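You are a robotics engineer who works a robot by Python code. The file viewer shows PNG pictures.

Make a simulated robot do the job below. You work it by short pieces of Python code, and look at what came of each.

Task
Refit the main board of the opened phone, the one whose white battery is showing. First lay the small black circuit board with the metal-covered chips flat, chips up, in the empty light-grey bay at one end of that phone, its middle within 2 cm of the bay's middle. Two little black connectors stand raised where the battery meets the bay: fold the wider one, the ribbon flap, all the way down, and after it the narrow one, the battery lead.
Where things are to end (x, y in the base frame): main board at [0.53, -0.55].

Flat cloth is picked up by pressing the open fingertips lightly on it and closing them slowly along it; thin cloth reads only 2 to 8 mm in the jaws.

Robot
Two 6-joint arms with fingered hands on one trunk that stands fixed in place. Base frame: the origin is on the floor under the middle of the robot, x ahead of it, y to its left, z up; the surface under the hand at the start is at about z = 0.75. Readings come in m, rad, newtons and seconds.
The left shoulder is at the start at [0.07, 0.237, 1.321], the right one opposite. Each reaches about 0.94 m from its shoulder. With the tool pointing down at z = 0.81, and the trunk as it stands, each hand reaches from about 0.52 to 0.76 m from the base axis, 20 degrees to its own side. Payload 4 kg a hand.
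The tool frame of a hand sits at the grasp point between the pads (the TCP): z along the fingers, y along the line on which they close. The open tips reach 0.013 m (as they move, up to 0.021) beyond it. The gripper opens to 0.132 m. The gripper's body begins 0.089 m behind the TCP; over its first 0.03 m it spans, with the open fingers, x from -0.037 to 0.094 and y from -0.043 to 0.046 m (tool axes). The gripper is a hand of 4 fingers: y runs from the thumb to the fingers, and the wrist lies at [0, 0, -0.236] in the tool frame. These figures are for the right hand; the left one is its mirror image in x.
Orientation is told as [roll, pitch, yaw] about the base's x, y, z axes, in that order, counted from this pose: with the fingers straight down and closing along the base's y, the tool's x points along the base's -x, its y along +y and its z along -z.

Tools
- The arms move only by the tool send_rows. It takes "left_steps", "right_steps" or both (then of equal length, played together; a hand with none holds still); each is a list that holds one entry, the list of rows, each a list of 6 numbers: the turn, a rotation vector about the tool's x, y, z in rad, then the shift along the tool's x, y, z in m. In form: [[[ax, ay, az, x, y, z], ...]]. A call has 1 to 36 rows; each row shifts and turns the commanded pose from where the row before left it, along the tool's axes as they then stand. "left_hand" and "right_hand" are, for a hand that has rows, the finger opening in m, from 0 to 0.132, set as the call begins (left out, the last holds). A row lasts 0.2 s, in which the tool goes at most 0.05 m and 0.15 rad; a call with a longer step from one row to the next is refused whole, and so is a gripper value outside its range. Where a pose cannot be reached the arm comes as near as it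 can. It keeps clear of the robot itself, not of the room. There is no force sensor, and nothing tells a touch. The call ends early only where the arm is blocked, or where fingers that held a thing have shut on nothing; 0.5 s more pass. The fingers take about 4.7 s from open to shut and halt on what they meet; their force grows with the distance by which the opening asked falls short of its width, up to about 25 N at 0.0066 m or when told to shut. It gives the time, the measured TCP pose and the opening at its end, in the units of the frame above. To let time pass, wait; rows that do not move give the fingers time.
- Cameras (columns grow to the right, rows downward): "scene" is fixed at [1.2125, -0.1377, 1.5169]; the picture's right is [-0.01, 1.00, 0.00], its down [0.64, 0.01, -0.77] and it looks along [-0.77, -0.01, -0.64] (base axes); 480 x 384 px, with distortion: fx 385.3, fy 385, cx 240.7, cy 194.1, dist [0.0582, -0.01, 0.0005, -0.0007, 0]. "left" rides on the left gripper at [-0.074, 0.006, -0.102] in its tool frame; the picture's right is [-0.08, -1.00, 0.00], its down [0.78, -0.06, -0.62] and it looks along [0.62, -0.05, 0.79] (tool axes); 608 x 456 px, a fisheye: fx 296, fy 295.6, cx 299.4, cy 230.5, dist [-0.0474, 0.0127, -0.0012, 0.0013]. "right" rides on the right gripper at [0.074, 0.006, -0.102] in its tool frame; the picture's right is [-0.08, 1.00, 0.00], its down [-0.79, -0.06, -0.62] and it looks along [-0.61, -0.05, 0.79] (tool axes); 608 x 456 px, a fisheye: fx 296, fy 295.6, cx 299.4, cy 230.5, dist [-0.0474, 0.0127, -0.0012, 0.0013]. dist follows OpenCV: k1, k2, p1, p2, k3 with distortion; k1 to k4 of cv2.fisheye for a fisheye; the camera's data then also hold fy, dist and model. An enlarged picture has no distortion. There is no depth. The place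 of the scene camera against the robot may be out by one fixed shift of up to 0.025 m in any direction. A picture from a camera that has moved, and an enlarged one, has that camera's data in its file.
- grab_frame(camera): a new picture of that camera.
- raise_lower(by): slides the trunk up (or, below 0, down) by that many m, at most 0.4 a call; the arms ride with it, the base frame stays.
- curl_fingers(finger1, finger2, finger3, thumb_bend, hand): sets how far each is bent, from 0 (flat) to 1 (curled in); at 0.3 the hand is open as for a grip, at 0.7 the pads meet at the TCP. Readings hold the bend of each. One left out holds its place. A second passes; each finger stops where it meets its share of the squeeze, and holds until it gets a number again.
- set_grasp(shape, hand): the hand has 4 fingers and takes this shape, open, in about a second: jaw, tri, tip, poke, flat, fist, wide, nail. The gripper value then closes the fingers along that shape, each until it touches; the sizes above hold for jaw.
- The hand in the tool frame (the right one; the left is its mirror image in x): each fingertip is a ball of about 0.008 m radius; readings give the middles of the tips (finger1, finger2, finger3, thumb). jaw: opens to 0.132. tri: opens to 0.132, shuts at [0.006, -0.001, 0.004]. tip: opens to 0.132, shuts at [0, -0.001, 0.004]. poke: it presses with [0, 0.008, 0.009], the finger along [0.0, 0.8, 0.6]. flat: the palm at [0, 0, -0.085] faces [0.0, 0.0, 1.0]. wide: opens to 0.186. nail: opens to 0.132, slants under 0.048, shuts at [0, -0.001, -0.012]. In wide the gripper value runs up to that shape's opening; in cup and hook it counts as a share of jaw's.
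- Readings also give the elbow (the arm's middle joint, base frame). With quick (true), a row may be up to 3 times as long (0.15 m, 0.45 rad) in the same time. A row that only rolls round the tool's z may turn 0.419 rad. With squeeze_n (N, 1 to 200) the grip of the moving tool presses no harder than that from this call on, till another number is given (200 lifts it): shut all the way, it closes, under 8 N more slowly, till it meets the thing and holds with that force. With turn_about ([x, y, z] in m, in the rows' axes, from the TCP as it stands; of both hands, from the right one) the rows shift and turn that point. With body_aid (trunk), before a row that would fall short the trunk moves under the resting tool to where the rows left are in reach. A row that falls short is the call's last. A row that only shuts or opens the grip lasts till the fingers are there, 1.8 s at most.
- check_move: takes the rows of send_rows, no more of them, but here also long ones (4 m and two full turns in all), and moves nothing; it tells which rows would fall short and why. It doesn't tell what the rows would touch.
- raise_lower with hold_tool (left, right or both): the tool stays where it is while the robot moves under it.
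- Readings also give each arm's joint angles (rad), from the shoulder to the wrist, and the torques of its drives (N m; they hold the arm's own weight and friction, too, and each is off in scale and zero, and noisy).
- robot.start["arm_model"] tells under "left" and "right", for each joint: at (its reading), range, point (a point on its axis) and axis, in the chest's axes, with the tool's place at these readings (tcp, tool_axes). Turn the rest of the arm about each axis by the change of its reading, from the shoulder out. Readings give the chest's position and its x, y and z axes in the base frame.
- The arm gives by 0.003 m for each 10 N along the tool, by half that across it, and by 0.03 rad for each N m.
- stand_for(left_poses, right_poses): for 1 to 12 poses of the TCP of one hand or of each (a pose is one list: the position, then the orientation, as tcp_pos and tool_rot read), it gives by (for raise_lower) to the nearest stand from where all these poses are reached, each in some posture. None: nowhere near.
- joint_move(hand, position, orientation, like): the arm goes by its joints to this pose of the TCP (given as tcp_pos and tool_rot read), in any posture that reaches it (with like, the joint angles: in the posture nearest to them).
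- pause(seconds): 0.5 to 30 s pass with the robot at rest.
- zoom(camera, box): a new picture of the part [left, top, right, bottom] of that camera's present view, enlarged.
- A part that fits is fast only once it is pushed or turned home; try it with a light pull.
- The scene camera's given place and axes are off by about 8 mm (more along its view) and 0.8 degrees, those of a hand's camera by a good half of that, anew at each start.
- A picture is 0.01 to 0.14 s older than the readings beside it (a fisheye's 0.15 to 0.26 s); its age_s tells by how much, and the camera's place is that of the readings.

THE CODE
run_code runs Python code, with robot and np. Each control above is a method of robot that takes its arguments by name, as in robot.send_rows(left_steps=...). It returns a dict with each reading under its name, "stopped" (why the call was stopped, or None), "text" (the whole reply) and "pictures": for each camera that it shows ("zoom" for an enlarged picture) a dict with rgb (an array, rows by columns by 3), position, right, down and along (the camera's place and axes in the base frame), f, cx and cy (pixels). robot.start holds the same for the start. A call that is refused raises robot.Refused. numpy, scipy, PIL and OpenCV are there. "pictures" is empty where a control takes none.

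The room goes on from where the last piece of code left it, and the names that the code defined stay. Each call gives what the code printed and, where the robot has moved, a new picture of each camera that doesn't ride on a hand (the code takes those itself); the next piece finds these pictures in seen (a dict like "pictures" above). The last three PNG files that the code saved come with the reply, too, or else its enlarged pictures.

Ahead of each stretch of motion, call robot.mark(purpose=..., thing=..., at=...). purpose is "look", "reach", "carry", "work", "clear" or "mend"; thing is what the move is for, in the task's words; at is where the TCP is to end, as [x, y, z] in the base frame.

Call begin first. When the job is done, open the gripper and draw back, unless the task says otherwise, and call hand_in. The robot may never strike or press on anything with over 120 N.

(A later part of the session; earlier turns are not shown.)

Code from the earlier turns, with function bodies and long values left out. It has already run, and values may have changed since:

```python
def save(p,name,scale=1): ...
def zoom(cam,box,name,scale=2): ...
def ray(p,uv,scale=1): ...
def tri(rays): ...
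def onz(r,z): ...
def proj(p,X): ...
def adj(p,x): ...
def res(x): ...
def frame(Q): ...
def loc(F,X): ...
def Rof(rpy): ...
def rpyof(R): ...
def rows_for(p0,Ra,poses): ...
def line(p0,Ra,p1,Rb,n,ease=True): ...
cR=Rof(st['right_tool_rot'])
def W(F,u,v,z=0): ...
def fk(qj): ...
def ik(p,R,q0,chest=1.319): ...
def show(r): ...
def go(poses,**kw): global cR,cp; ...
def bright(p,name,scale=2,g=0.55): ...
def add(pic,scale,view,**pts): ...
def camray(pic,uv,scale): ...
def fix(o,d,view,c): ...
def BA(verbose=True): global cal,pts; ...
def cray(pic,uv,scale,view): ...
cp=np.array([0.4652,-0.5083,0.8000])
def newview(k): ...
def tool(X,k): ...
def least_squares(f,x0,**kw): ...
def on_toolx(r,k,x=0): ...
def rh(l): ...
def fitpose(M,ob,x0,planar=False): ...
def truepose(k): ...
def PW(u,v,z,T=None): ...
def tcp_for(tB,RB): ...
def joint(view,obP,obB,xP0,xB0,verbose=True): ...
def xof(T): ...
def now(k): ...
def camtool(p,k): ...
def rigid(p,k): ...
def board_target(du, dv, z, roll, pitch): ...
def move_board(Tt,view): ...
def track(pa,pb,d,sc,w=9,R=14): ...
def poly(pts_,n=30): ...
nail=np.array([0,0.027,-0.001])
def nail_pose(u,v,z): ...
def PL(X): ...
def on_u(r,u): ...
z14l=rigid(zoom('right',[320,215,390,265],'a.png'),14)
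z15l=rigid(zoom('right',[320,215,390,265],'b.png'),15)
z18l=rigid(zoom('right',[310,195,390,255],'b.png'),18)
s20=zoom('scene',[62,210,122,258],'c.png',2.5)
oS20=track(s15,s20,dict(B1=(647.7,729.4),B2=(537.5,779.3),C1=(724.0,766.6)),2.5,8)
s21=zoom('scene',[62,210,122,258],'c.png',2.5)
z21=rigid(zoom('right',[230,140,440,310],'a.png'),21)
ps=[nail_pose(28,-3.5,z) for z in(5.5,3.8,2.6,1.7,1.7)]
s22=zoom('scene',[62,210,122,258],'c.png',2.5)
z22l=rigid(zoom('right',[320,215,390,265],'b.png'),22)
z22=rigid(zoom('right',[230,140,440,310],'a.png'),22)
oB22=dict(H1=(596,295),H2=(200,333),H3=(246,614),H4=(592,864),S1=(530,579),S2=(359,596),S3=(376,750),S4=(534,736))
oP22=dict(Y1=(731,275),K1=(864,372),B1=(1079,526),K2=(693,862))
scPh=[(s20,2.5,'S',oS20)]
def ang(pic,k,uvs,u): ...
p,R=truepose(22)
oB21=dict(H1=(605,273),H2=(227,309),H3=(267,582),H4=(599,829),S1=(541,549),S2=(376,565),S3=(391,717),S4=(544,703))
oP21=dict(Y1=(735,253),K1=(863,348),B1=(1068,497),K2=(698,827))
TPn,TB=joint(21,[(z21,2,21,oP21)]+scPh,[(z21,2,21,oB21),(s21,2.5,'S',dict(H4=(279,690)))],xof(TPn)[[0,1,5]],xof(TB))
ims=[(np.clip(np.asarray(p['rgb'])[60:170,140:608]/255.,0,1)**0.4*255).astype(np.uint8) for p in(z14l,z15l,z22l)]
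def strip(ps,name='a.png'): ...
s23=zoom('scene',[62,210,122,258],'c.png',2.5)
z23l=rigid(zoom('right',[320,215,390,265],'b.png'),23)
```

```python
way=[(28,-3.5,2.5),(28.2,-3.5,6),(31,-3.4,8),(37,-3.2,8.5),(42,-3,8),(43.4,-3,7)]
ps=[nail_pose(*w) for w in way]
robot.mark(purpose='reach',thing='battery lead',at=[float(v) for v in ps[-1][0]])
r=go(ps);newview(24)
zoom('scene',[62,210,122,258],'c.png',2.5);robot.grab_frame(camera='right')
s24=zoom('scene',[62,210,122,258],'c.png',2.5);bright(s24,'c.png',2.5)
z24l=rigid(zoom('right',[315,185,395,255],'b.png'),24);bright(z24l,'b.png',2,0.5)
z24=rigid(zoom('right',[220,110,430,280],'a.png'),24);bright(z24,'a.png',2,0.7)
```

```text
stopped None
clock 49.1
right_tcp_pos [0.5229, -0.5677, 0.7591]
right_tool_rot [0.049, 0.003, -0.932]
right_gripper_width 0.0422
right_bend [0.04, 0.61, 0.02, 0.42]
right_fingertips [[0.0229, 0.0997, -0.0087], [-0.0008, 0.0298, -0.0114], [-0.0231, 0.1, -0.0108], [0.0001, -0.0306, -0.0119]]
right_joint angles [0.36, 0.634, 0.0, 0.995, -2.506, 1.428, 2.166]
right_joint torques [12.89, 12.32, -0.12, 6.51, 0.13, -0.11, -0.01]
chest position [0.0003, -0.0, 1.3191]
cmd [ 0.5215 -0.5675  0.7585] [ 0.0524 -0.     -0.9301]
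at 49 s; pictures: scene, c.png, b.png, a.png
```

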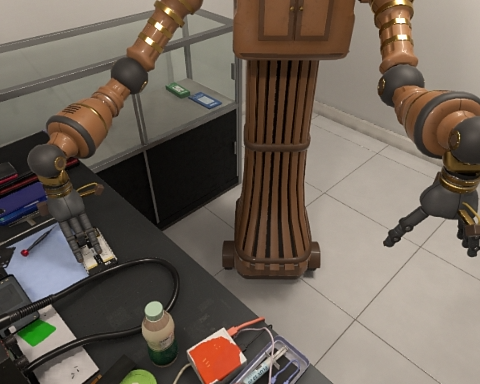

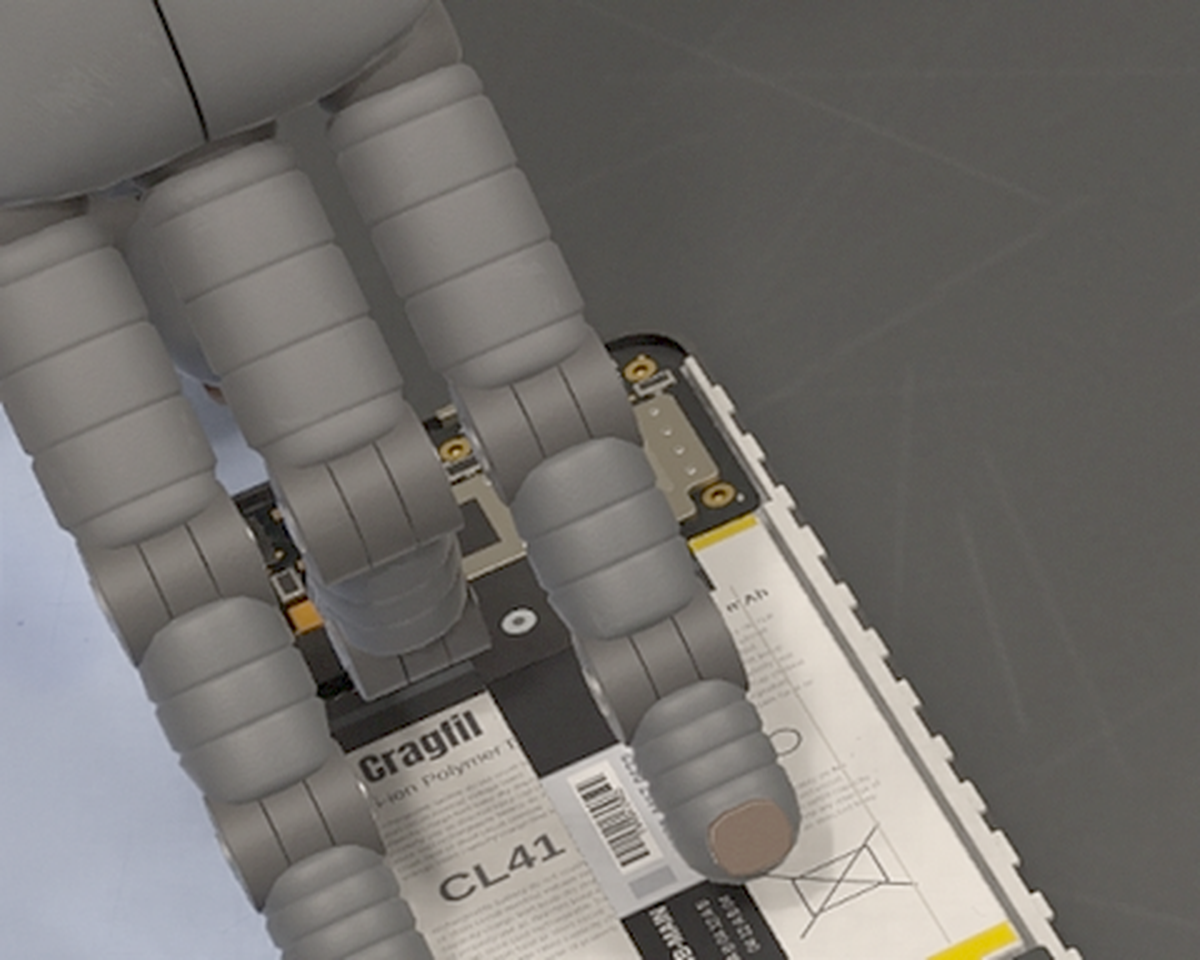

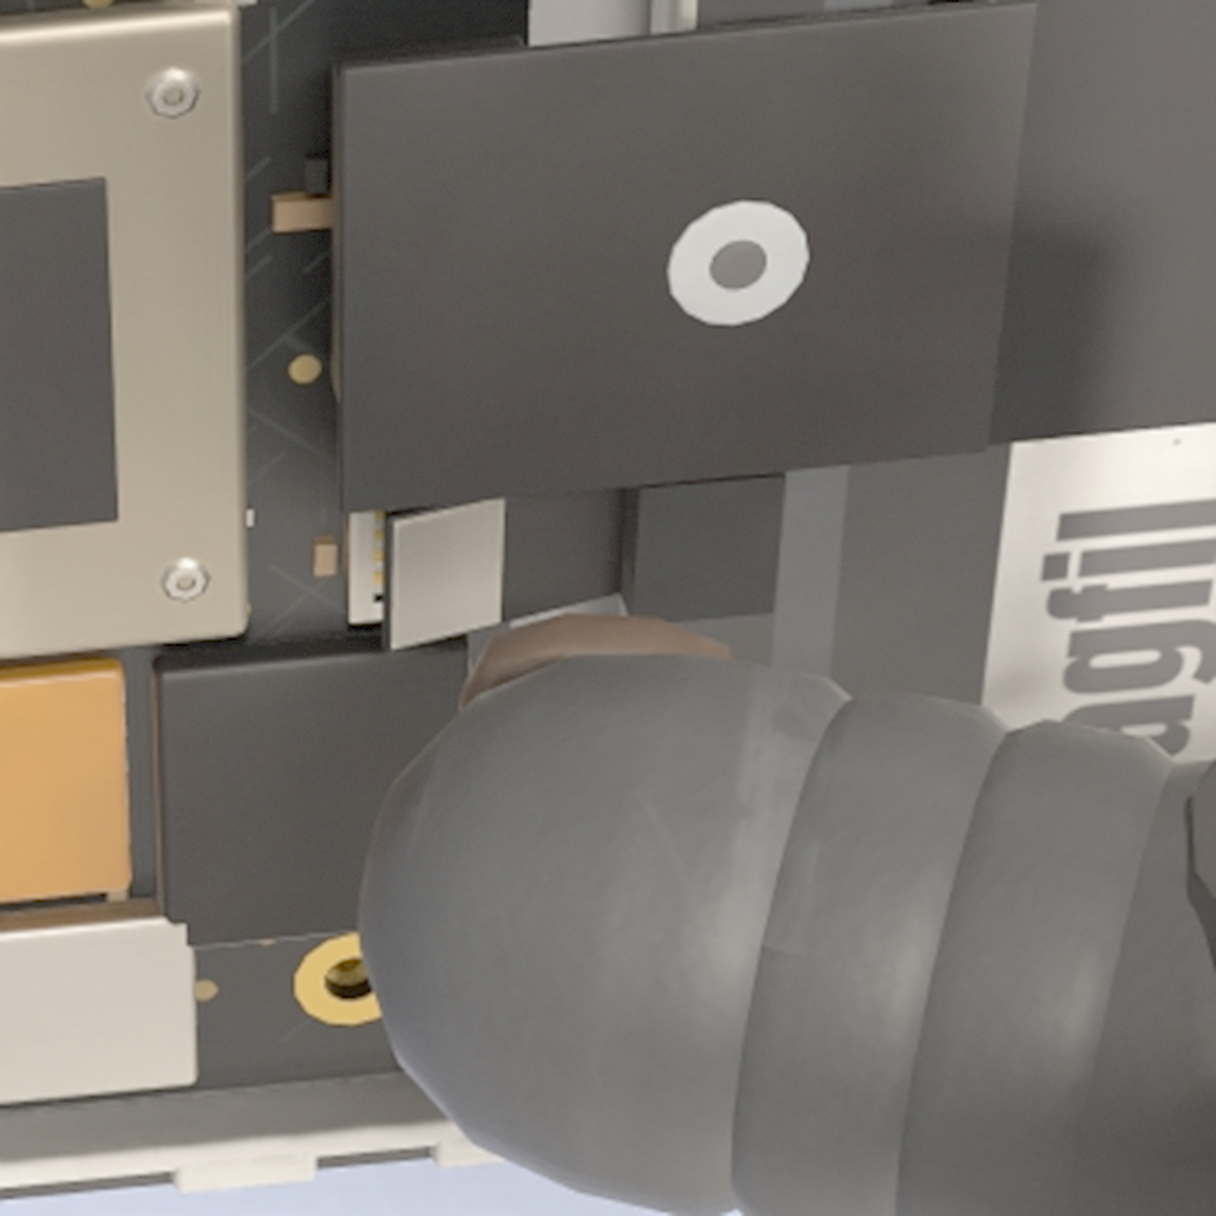

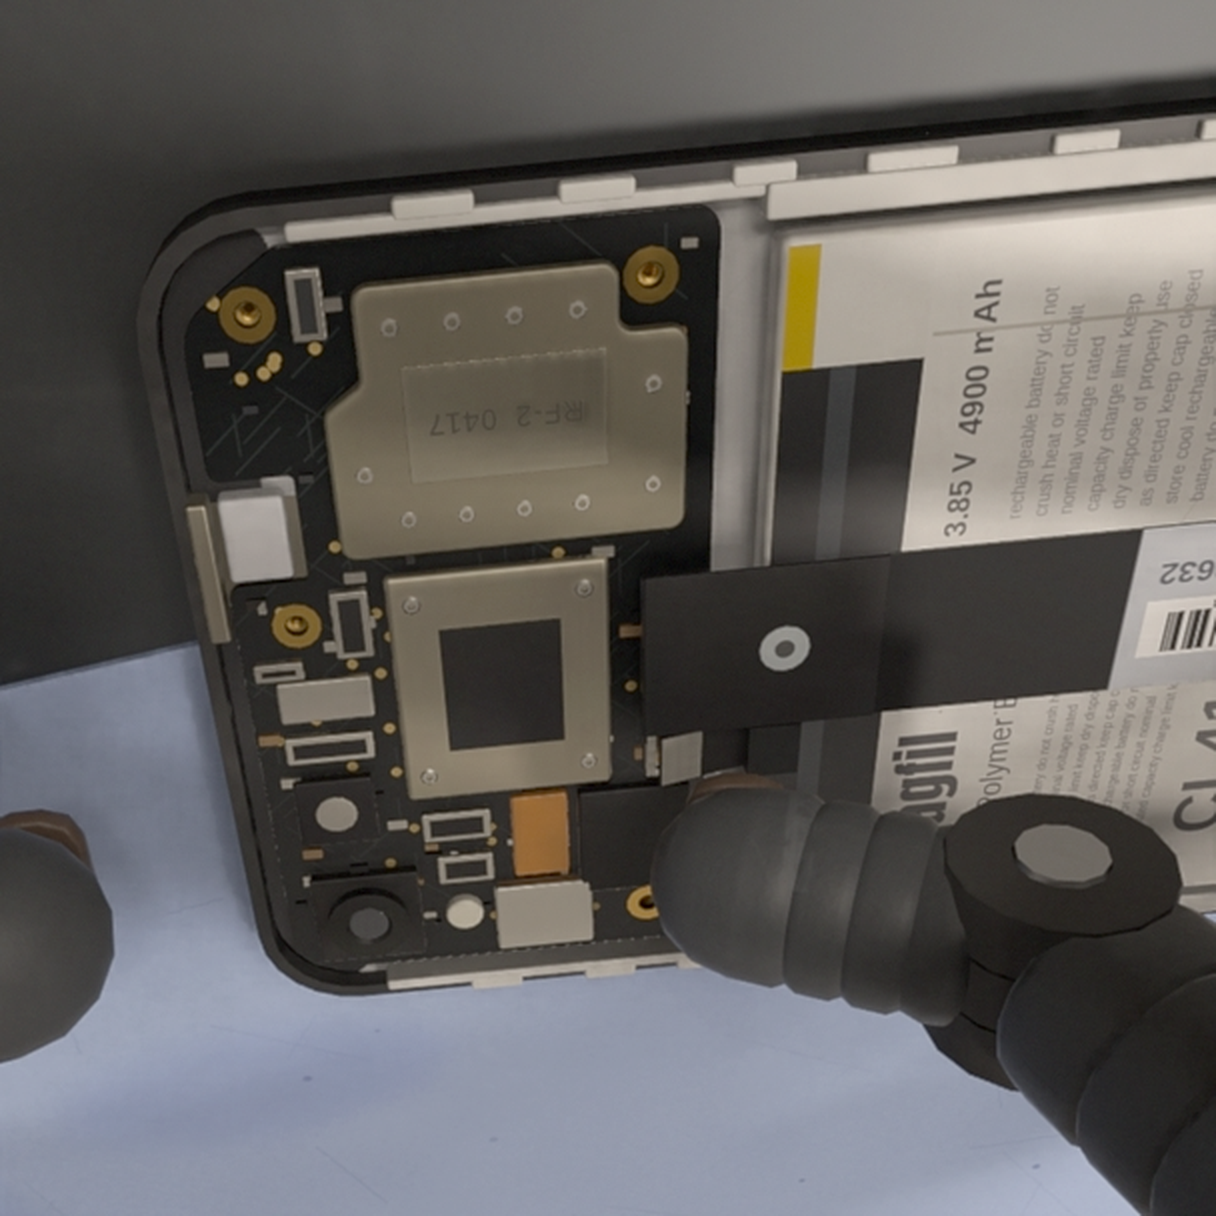

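```python
ps=[nail_pose(u,v,z) for u,v,z in[(43.3,-3,4.8),(43.3,-3,2.9),(43.3,-3,1.4),(43.4,-3,0.1),(43.5,-3,-1.0),(43.6,-3,-1.7),(43.6,-3,-1.7)]]
robot.mark(purpose='work',thing='battery lead',at=[float(v) for v in ps[-1][0]])
r=go(ps);newview(25)
zoom('scene',[62,210,122,258],'c.png',2.5);robot.grab_frame(camera='right')
s25=zoom('scene',[62,210,122,258],'c.png',2.5);bright(s25,'c.png',2.5)
z25l=rigid(zoom('right',[315,195,395,265],'b.png'),25);bright(z25l,'b.png',2,0.5)
z25=rigid(zoom('right',[220,110,430,280],'a.png'),25);bright(z25,'a.png',2,0.7)
```

```text
stopped None
clock 50.8
right_tcp_pos [0.5232, -0.5678, 0.7523]
right_tool_rot [0.052, 0.002, -0.932]
right_gripper_width 0.042
right_bend [0.04, 0.62, 0.02, 0.42]
right_fingertips [[0.0229, 0.0997, -0.0087], [-0.0012, 0.0287, -0.0123], [-0.0231, 0.1, -0.0108], [0.0001, -0.0306, -0.0119]]
right_joint angles [0.365, 0.625, 0.0, 0.969, -2.513, 1.407, 2.155]
right_joint torques [11.8, 11.98, -0.14, 5.52, 0.14, -0.05, -0.04]
chest position [-0.0001, 0.0003, 1.3191]
cmd [ 0.5216 -0.5676  0.7498] [ 0.0524 -0.     -0.9301]
at 51 s; pictures: scene, c.png, b.png, a.png
```

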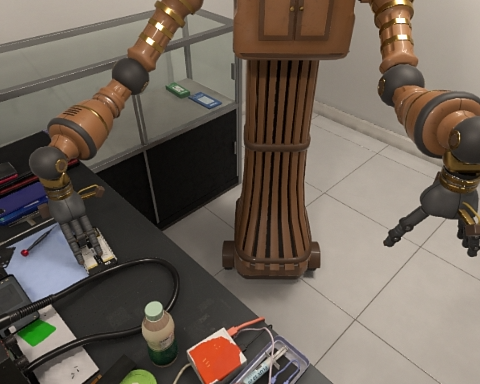

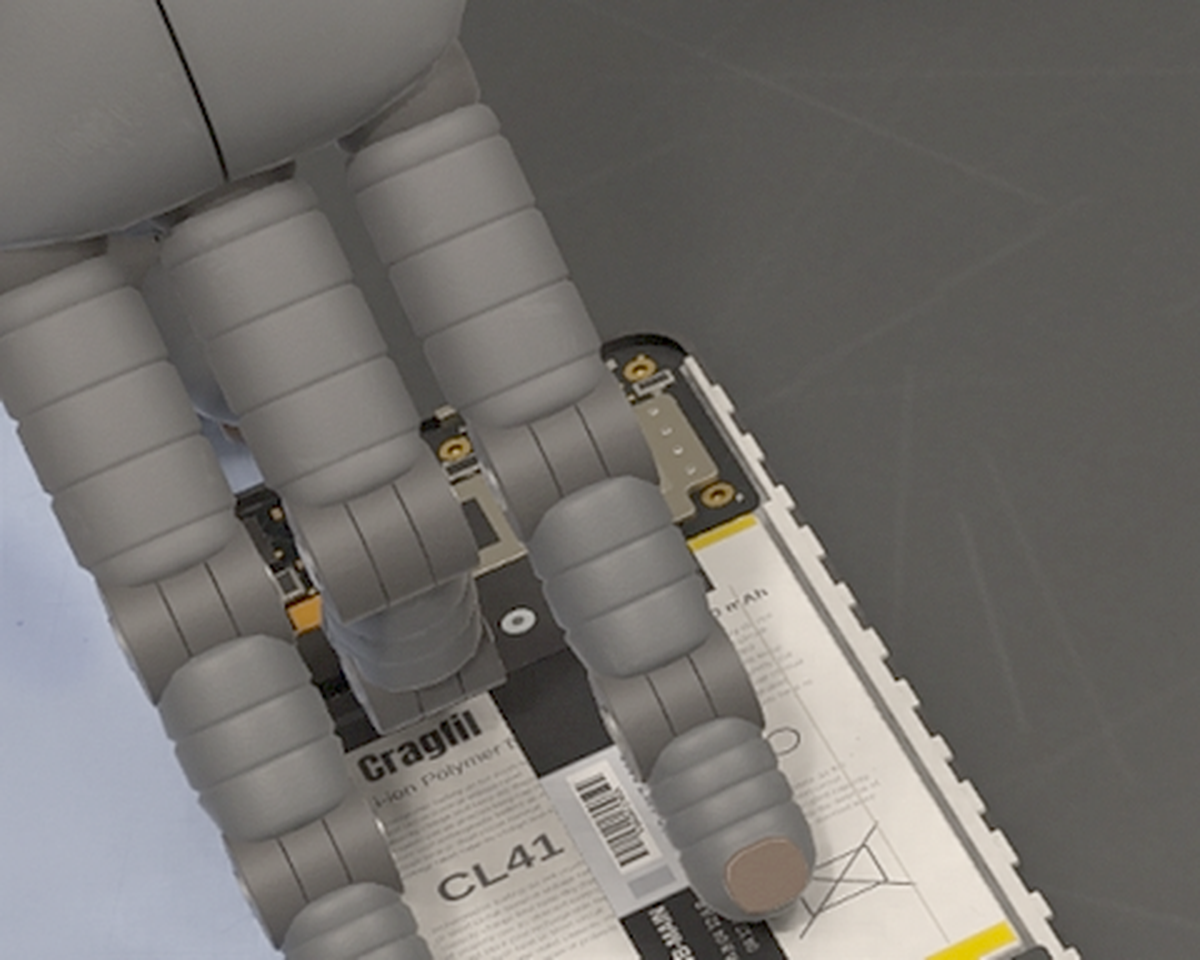

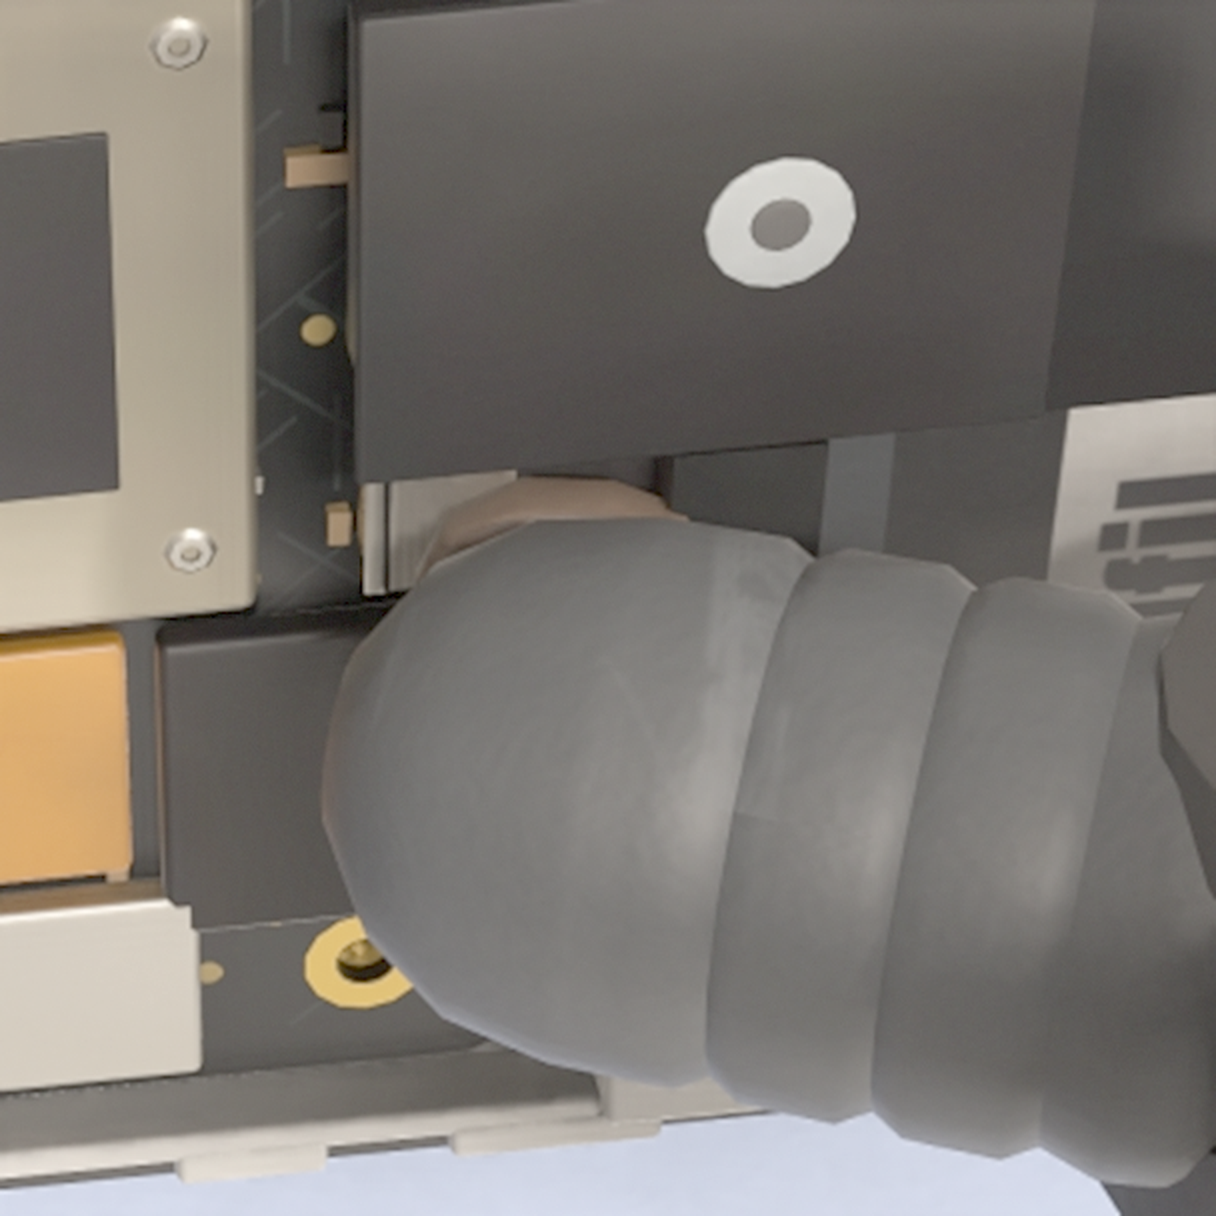

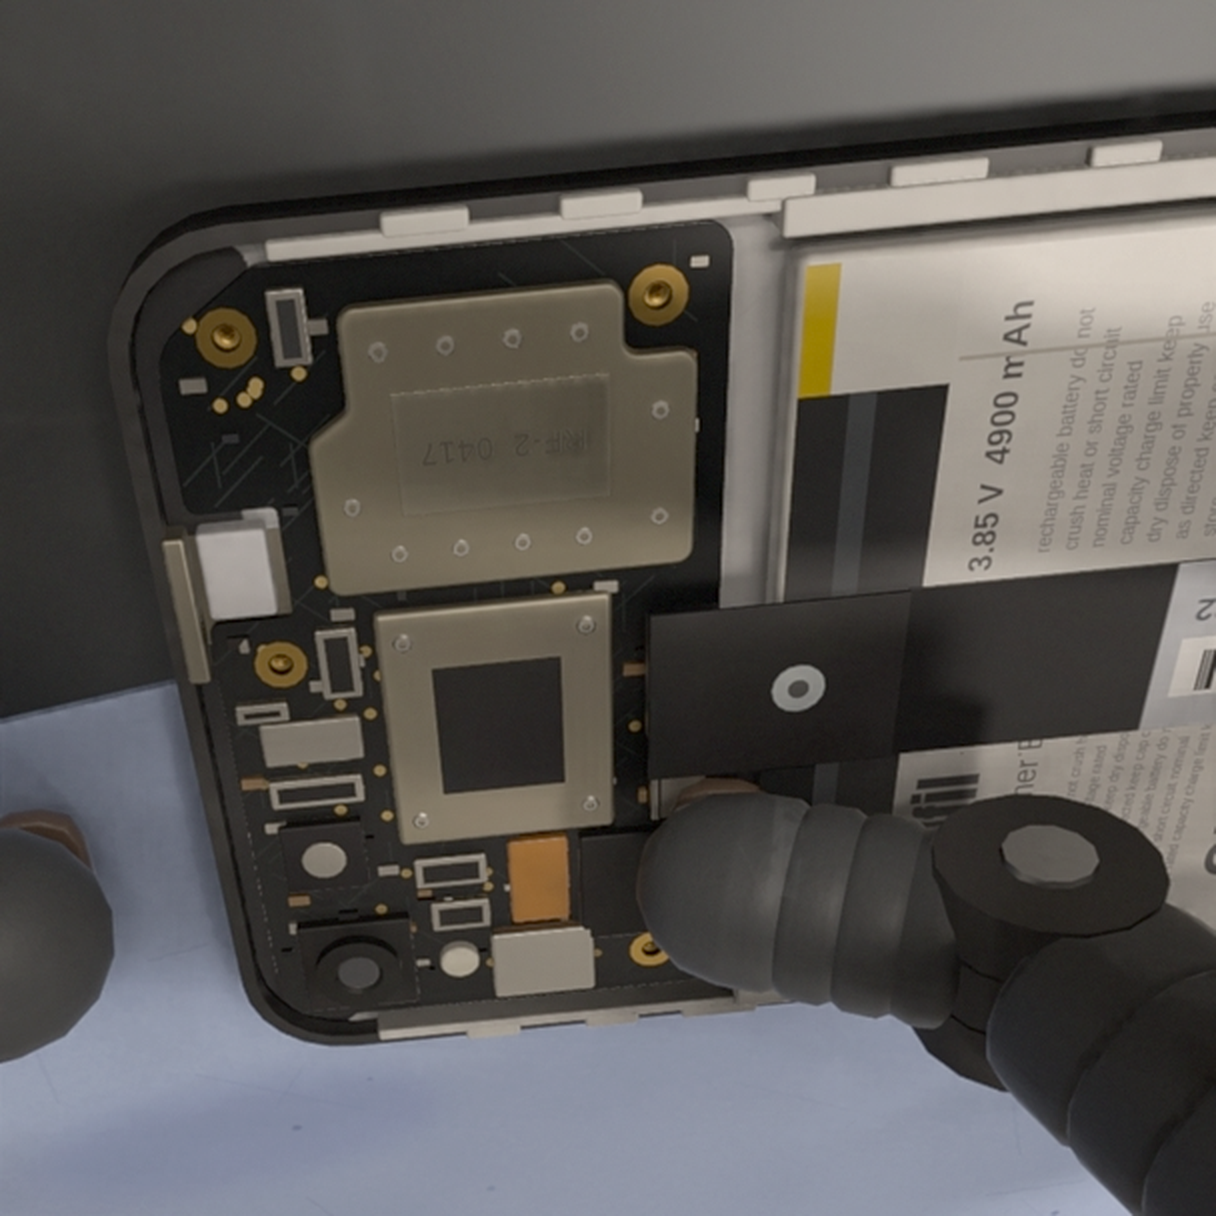

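```python
scB=(s25,2.5,'S',dict(H1=(717,495),H2=(640,370),H3=(455,449)))
TPn,TB=joint(24,[(z24,2,24,dict(Y1=(789,247),K1=(925,357),B1=(1143,529),B2=(1109,687)))]+scPh,[(z24,2,24,dict(H1=(651,274),H2=(247,314),H3=(296,625),S1=(585,588),S2=(411,605),S3=(430,776),S4=(589,760))),scB],xof(TPn)[[0,1,5]],xof(TB))
ang(z24l,24,[(619,594),(392,650)],43.05);ang(z24l,24,[(1035,8),(344,70)],22.6)
TPn,TB=joint(25,[(z25,2,25,dict(Y1=(805,266),K1=(950,383),B1=(1178,563),B2=(1139,729)))]+scPh,[(z25,2,25,dict(H1=(658,294),H2=(226,337),H3=(281,664),S1=(586,624),S2=(403,643),S3=(421,820),S4=(590,803))),scB],xof(TPn)[[0,1,5]],xof(TB))
print('lead tip',on_u(cray(z25l,(390,593),2,25),43.05),'socket',on_u(cray(z25l,(365,596),2,25),43.6))
print('v18 tip',on_u(cray(z18l,(494,648),2,18),43.05),'socket',on_u(cray(z18l,(470,655),2,18),43.6))
A=np.asarray(z18l['rgb'])[255:345,215:305];B=np.asarray(z25l['rgb'])[225:315,162:252]
bright({'rgb':np.hstack([A,B])},'a.png',7,0.5)
```

```text
cost 13.776314950520941 view err [-0.0015  0.0011  0.0004 -0.0002 -0.0002  0.    ]
phone [ 0.5149 -0.5183  0.7539] -53.004194444284735
H1 offset du,dv,z mm [-0.169  -0.1709  0.9998]
H2 offset du,dv,z mm [-0.2114 -0.1707  1.101 ]
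H3 offset du,dv,z mm [-0.2117 -0.133   1.0478]
H4 offset du,dv,z mm [-0.1697 -0.0837  0.8766]
rel rot deg [-0.2001  0.1196 -0.0837]
[array([43.05  , -8.1395,  2.1436]), array([43.05  , -0.7126,  3.8681])] 13.072414585176533
[array([ 22.6   , -18.4117,   4.593 ]), array([22.6   ,  0.8415,  4.1501])] -1.3178308238972376
cost 10.247517147715318 view err [-0.0005  0.0009 -0.0005 -0.0005  0.0008  0.0004]
phone [ 0.5148 -0.5182  0.7539] -53.09867993039196
H1 offset du,dv,z mm [-0.1271 -0.1327  0.8685]
H2 offset du,dv,z mm [-0.1666 -0.1328  1.0534]
H3 offset du,dv,z mm [-0.1667 -0.0971  1.0355]
H4 offset du,dv,z mm [-0.1274 -0.0507  0.8269]
rel rot deg [-0.3653  0.0404 -0.0781]
lead tip [43.05   -0.4276  2.3151] socket [43.6     0.192   1.6324]
v18 tip [43.05   -0.4022  2.7137] socket [43.6     0.213   2.2241]
at 51 s; pictures: a.png
```

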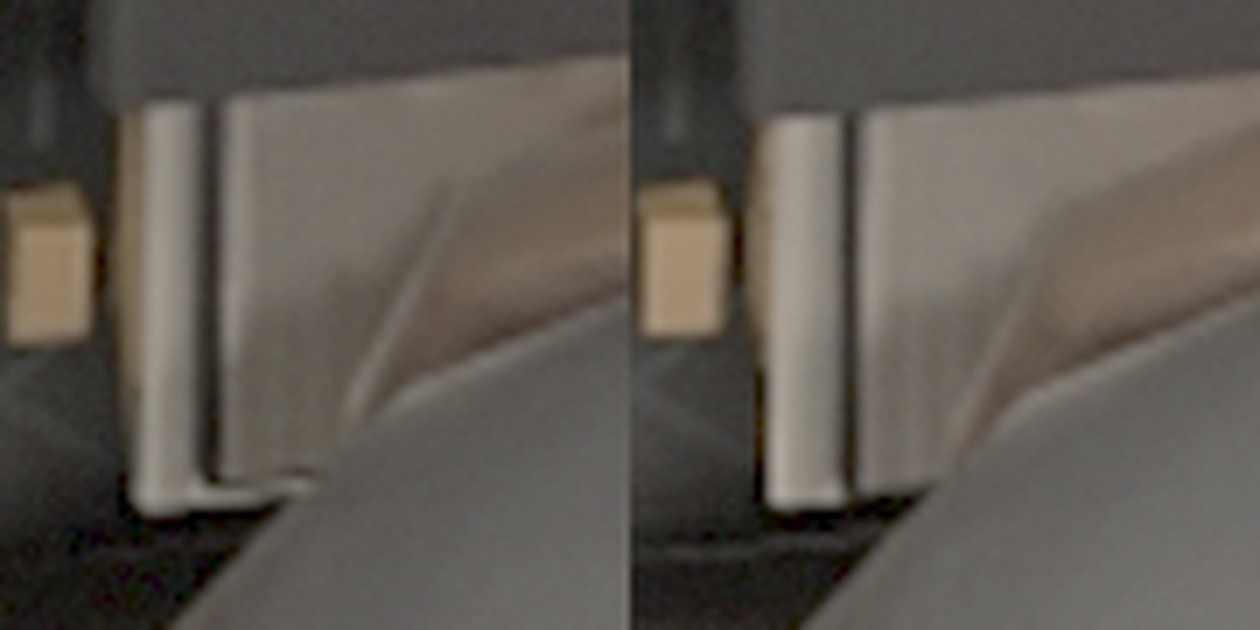

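```python
d=PW(0.1,-0.6,-1.8)-PW(0,0,0)
r=go([(cp+d*t,cR) for t in(0.45,0.8,1,1)]);newview(26)
zoom('scene',[62,210,122,258],'c.png',2.5);robot.grab_frame(camera='right')
z26l=rigid(zoom('right',[315,195,395,265],'b.png'),26);bright(z26l,'b.png',2,0.5)
t=track(z25l,z26l,dict(c=(338,524),s=(191,550)),2,14,25)
dx,dy=[int(round((a-b)/2)) for a,b in zip(t['c'],(338,524))]
A=np.asarray(z25l['rgb'])[225:315,155:245];B=np.asarray(z26l['rgb'])[225+dy:315+dy,155+dx:245+dx]
bright({'rgb':np.hstack([A,B])},'a.png',7,0.5)
```

```text
stopped None
clock 52.3
right_tcp_pos [0.5239, -0.5663, 0.7525]
right_tool_rot [0.054, 0.0, -0.933]
right_gripper_width 0.042
right_bend [0.04, 0.61, 0.02, 0.42]
right_fingertips [[0.0229, 0.0997, -0.0087], [0.0002, 0.0286, -0.0108], [-0.0231, 0.1, -0.0108], [0.0001, -0.0306, -0.0119]]
right_joint angles [0.367, 0.625, 0.0, 0.963, -2.51, 1.401, 2.152]
right_joint torques [10.9, 10.53, -0.06, 4.28, 0.22, 0.02, -0.06]
chest position [0.0, -0.0007, 1.3194]
cmd [ 0.5221 -0.5673  0.748 ] [ 0.0524 -0.     -0.9301]
{'c': (353.2, 516.5), 's': (206.0, 542.6)}
at 52 s; pictures: scene, c.png, b.png, a.png
```

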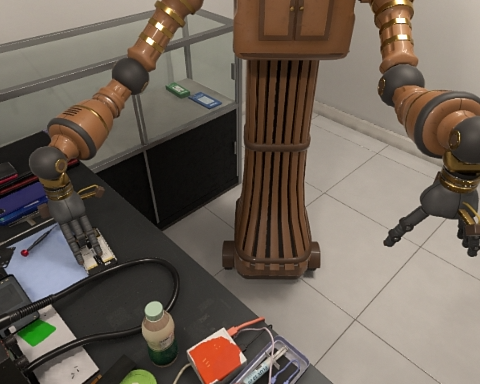

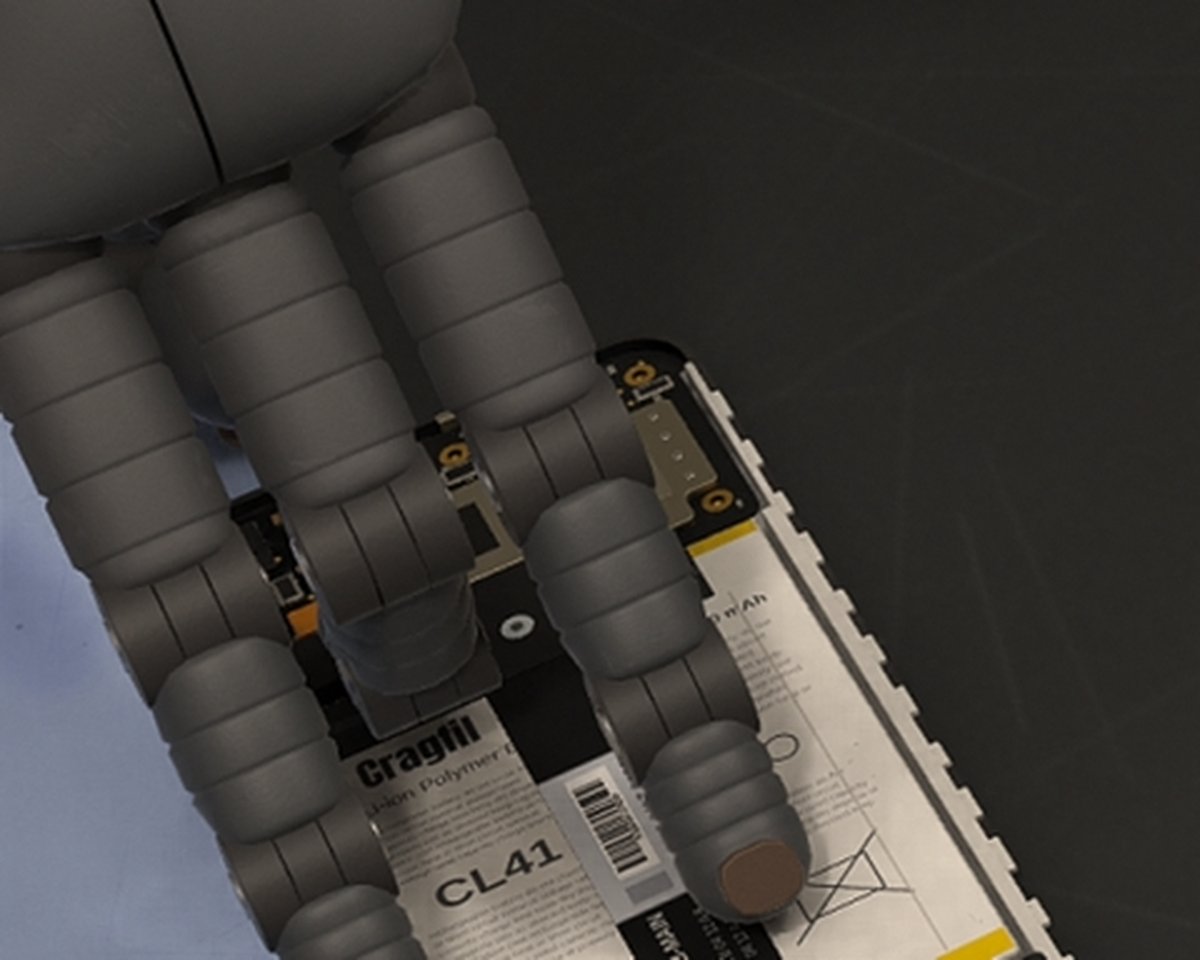

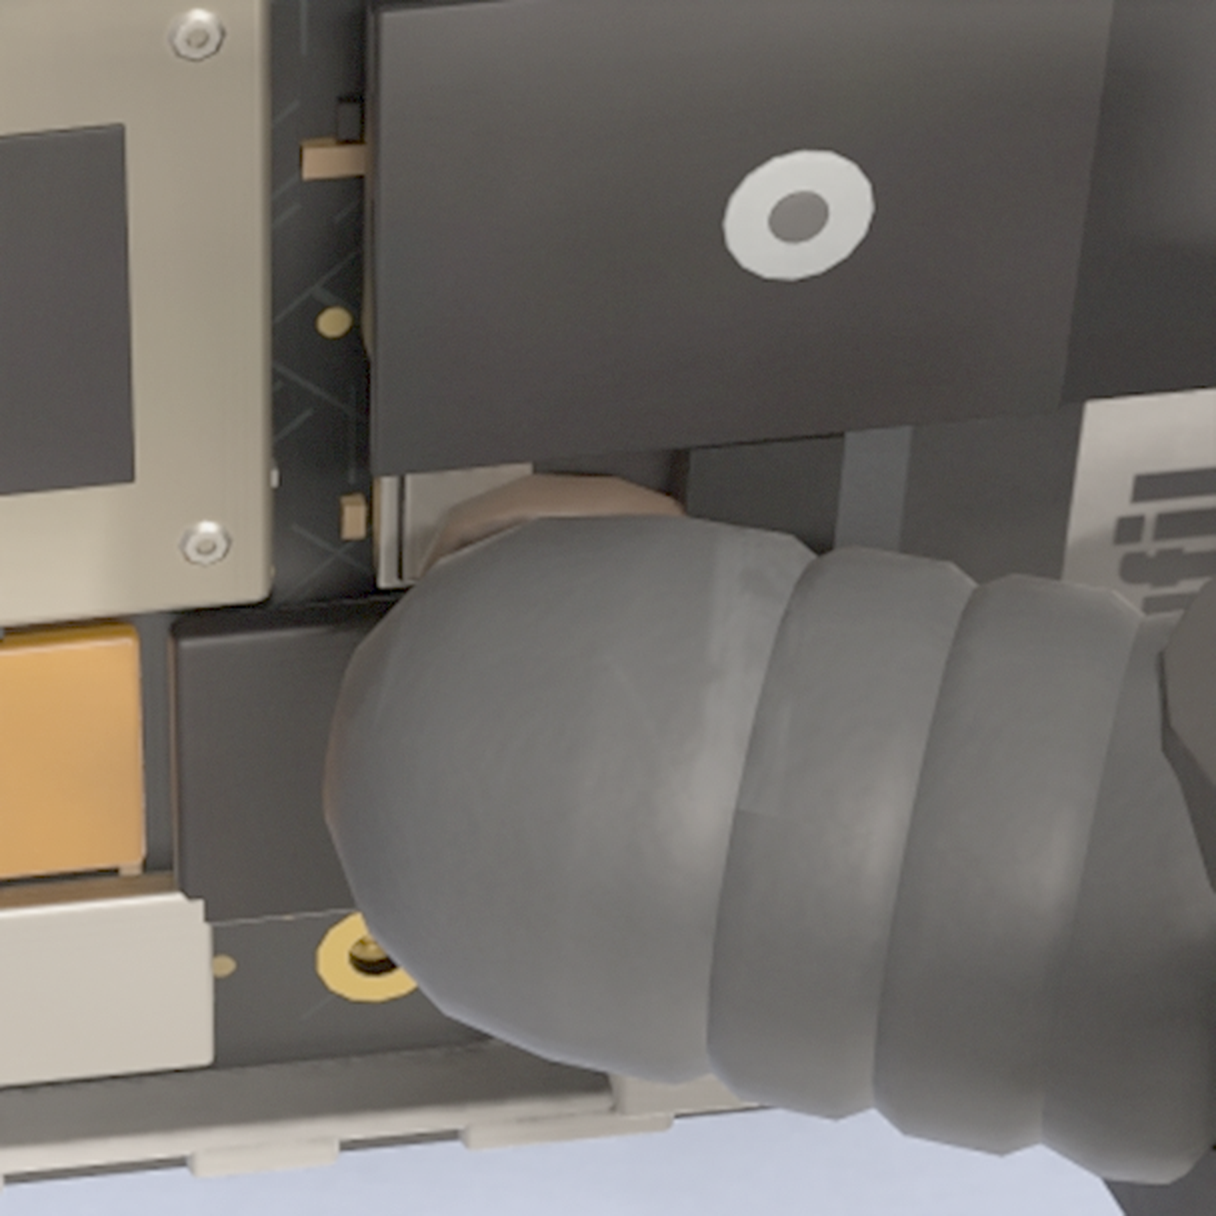

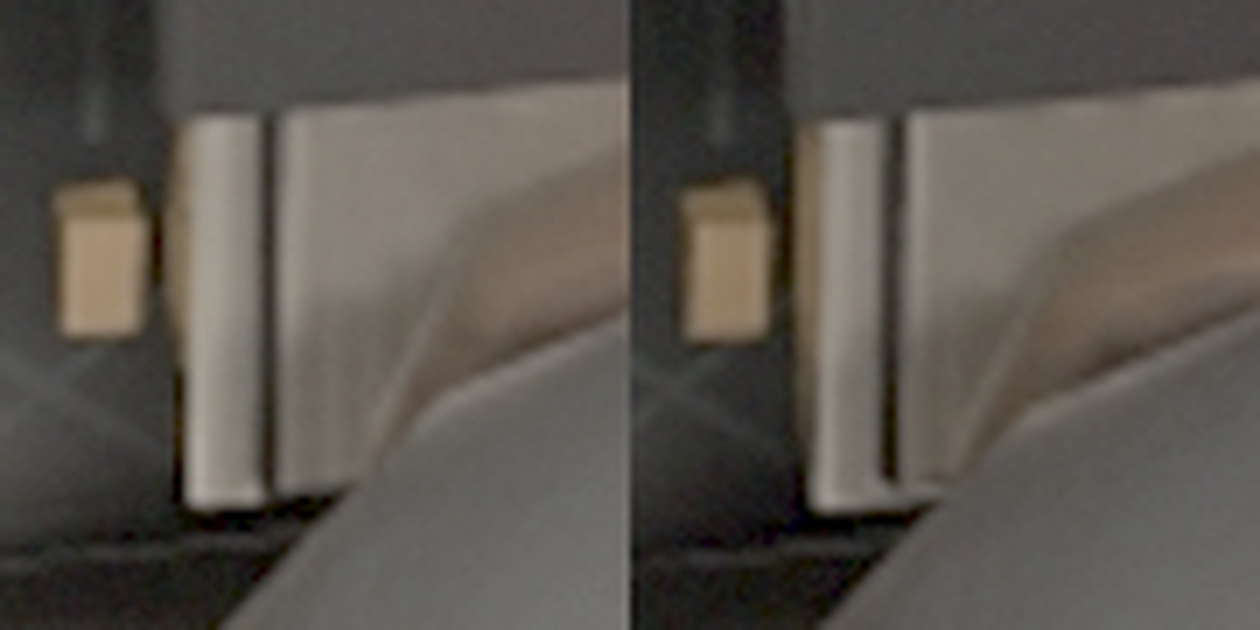

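```python
up=cp+[0,0,0.021]
robot.mark(purpose='clear',thing='battery lead',at=[float(v) for v in up])
r=go([(cp+[0,0,z],cR) for z in(0.002,0.005,0.009,0.014,0.019,0.021)]);newview(27)
zoom('scene',[62,210,122,258],'c.png',2.5);robot.grab_frame(camera='right')
s27=zoom('scene',[62,210,122,258],'c.png',2.5);bright(s27,'c.png',2.5)
z27l=rigid(zoom('right',[305,155,375,215],'b.png'),27);bright(z27l,'b.png',2,0.5)
z27=rigid(zoom('right',[220,90,430,260],'a.png'),27);bright(z27,'a.png',2,0.7)
```

```text
stopped None
clock 53.9
right_tcp_pos [0.5241, -0.5657, 0.7687]
right_tool_rot [0.049, 0.002, -0.931]
right_gripper_width 0.0427
right_bend [0.02, 0.6, 0.02, 0.42]
right_fingertips [[0.0231, 0.1017, -0.012], [-0.0003, 0.0299, -0.011], [-0.0231, 0.1, -0.0108], [0.0001, -0.0306, -0.0119]]
right_joint angles [0.351, 0.644, 0.0, 1.031, -2.498, 1.452, 2.183]
right_joint torques [13.67, 12.77, -0.12, 6.09, 0.1, 0.03, -0.02]
chest position [-0.0005, -0.0004, 1.321]
cmd [ 0.5221 -0.5673  0.769 ] [ 0.0524 -0.     -0.9301]
at 54 s; pictures: scene, c.png, b.png, a.png
```

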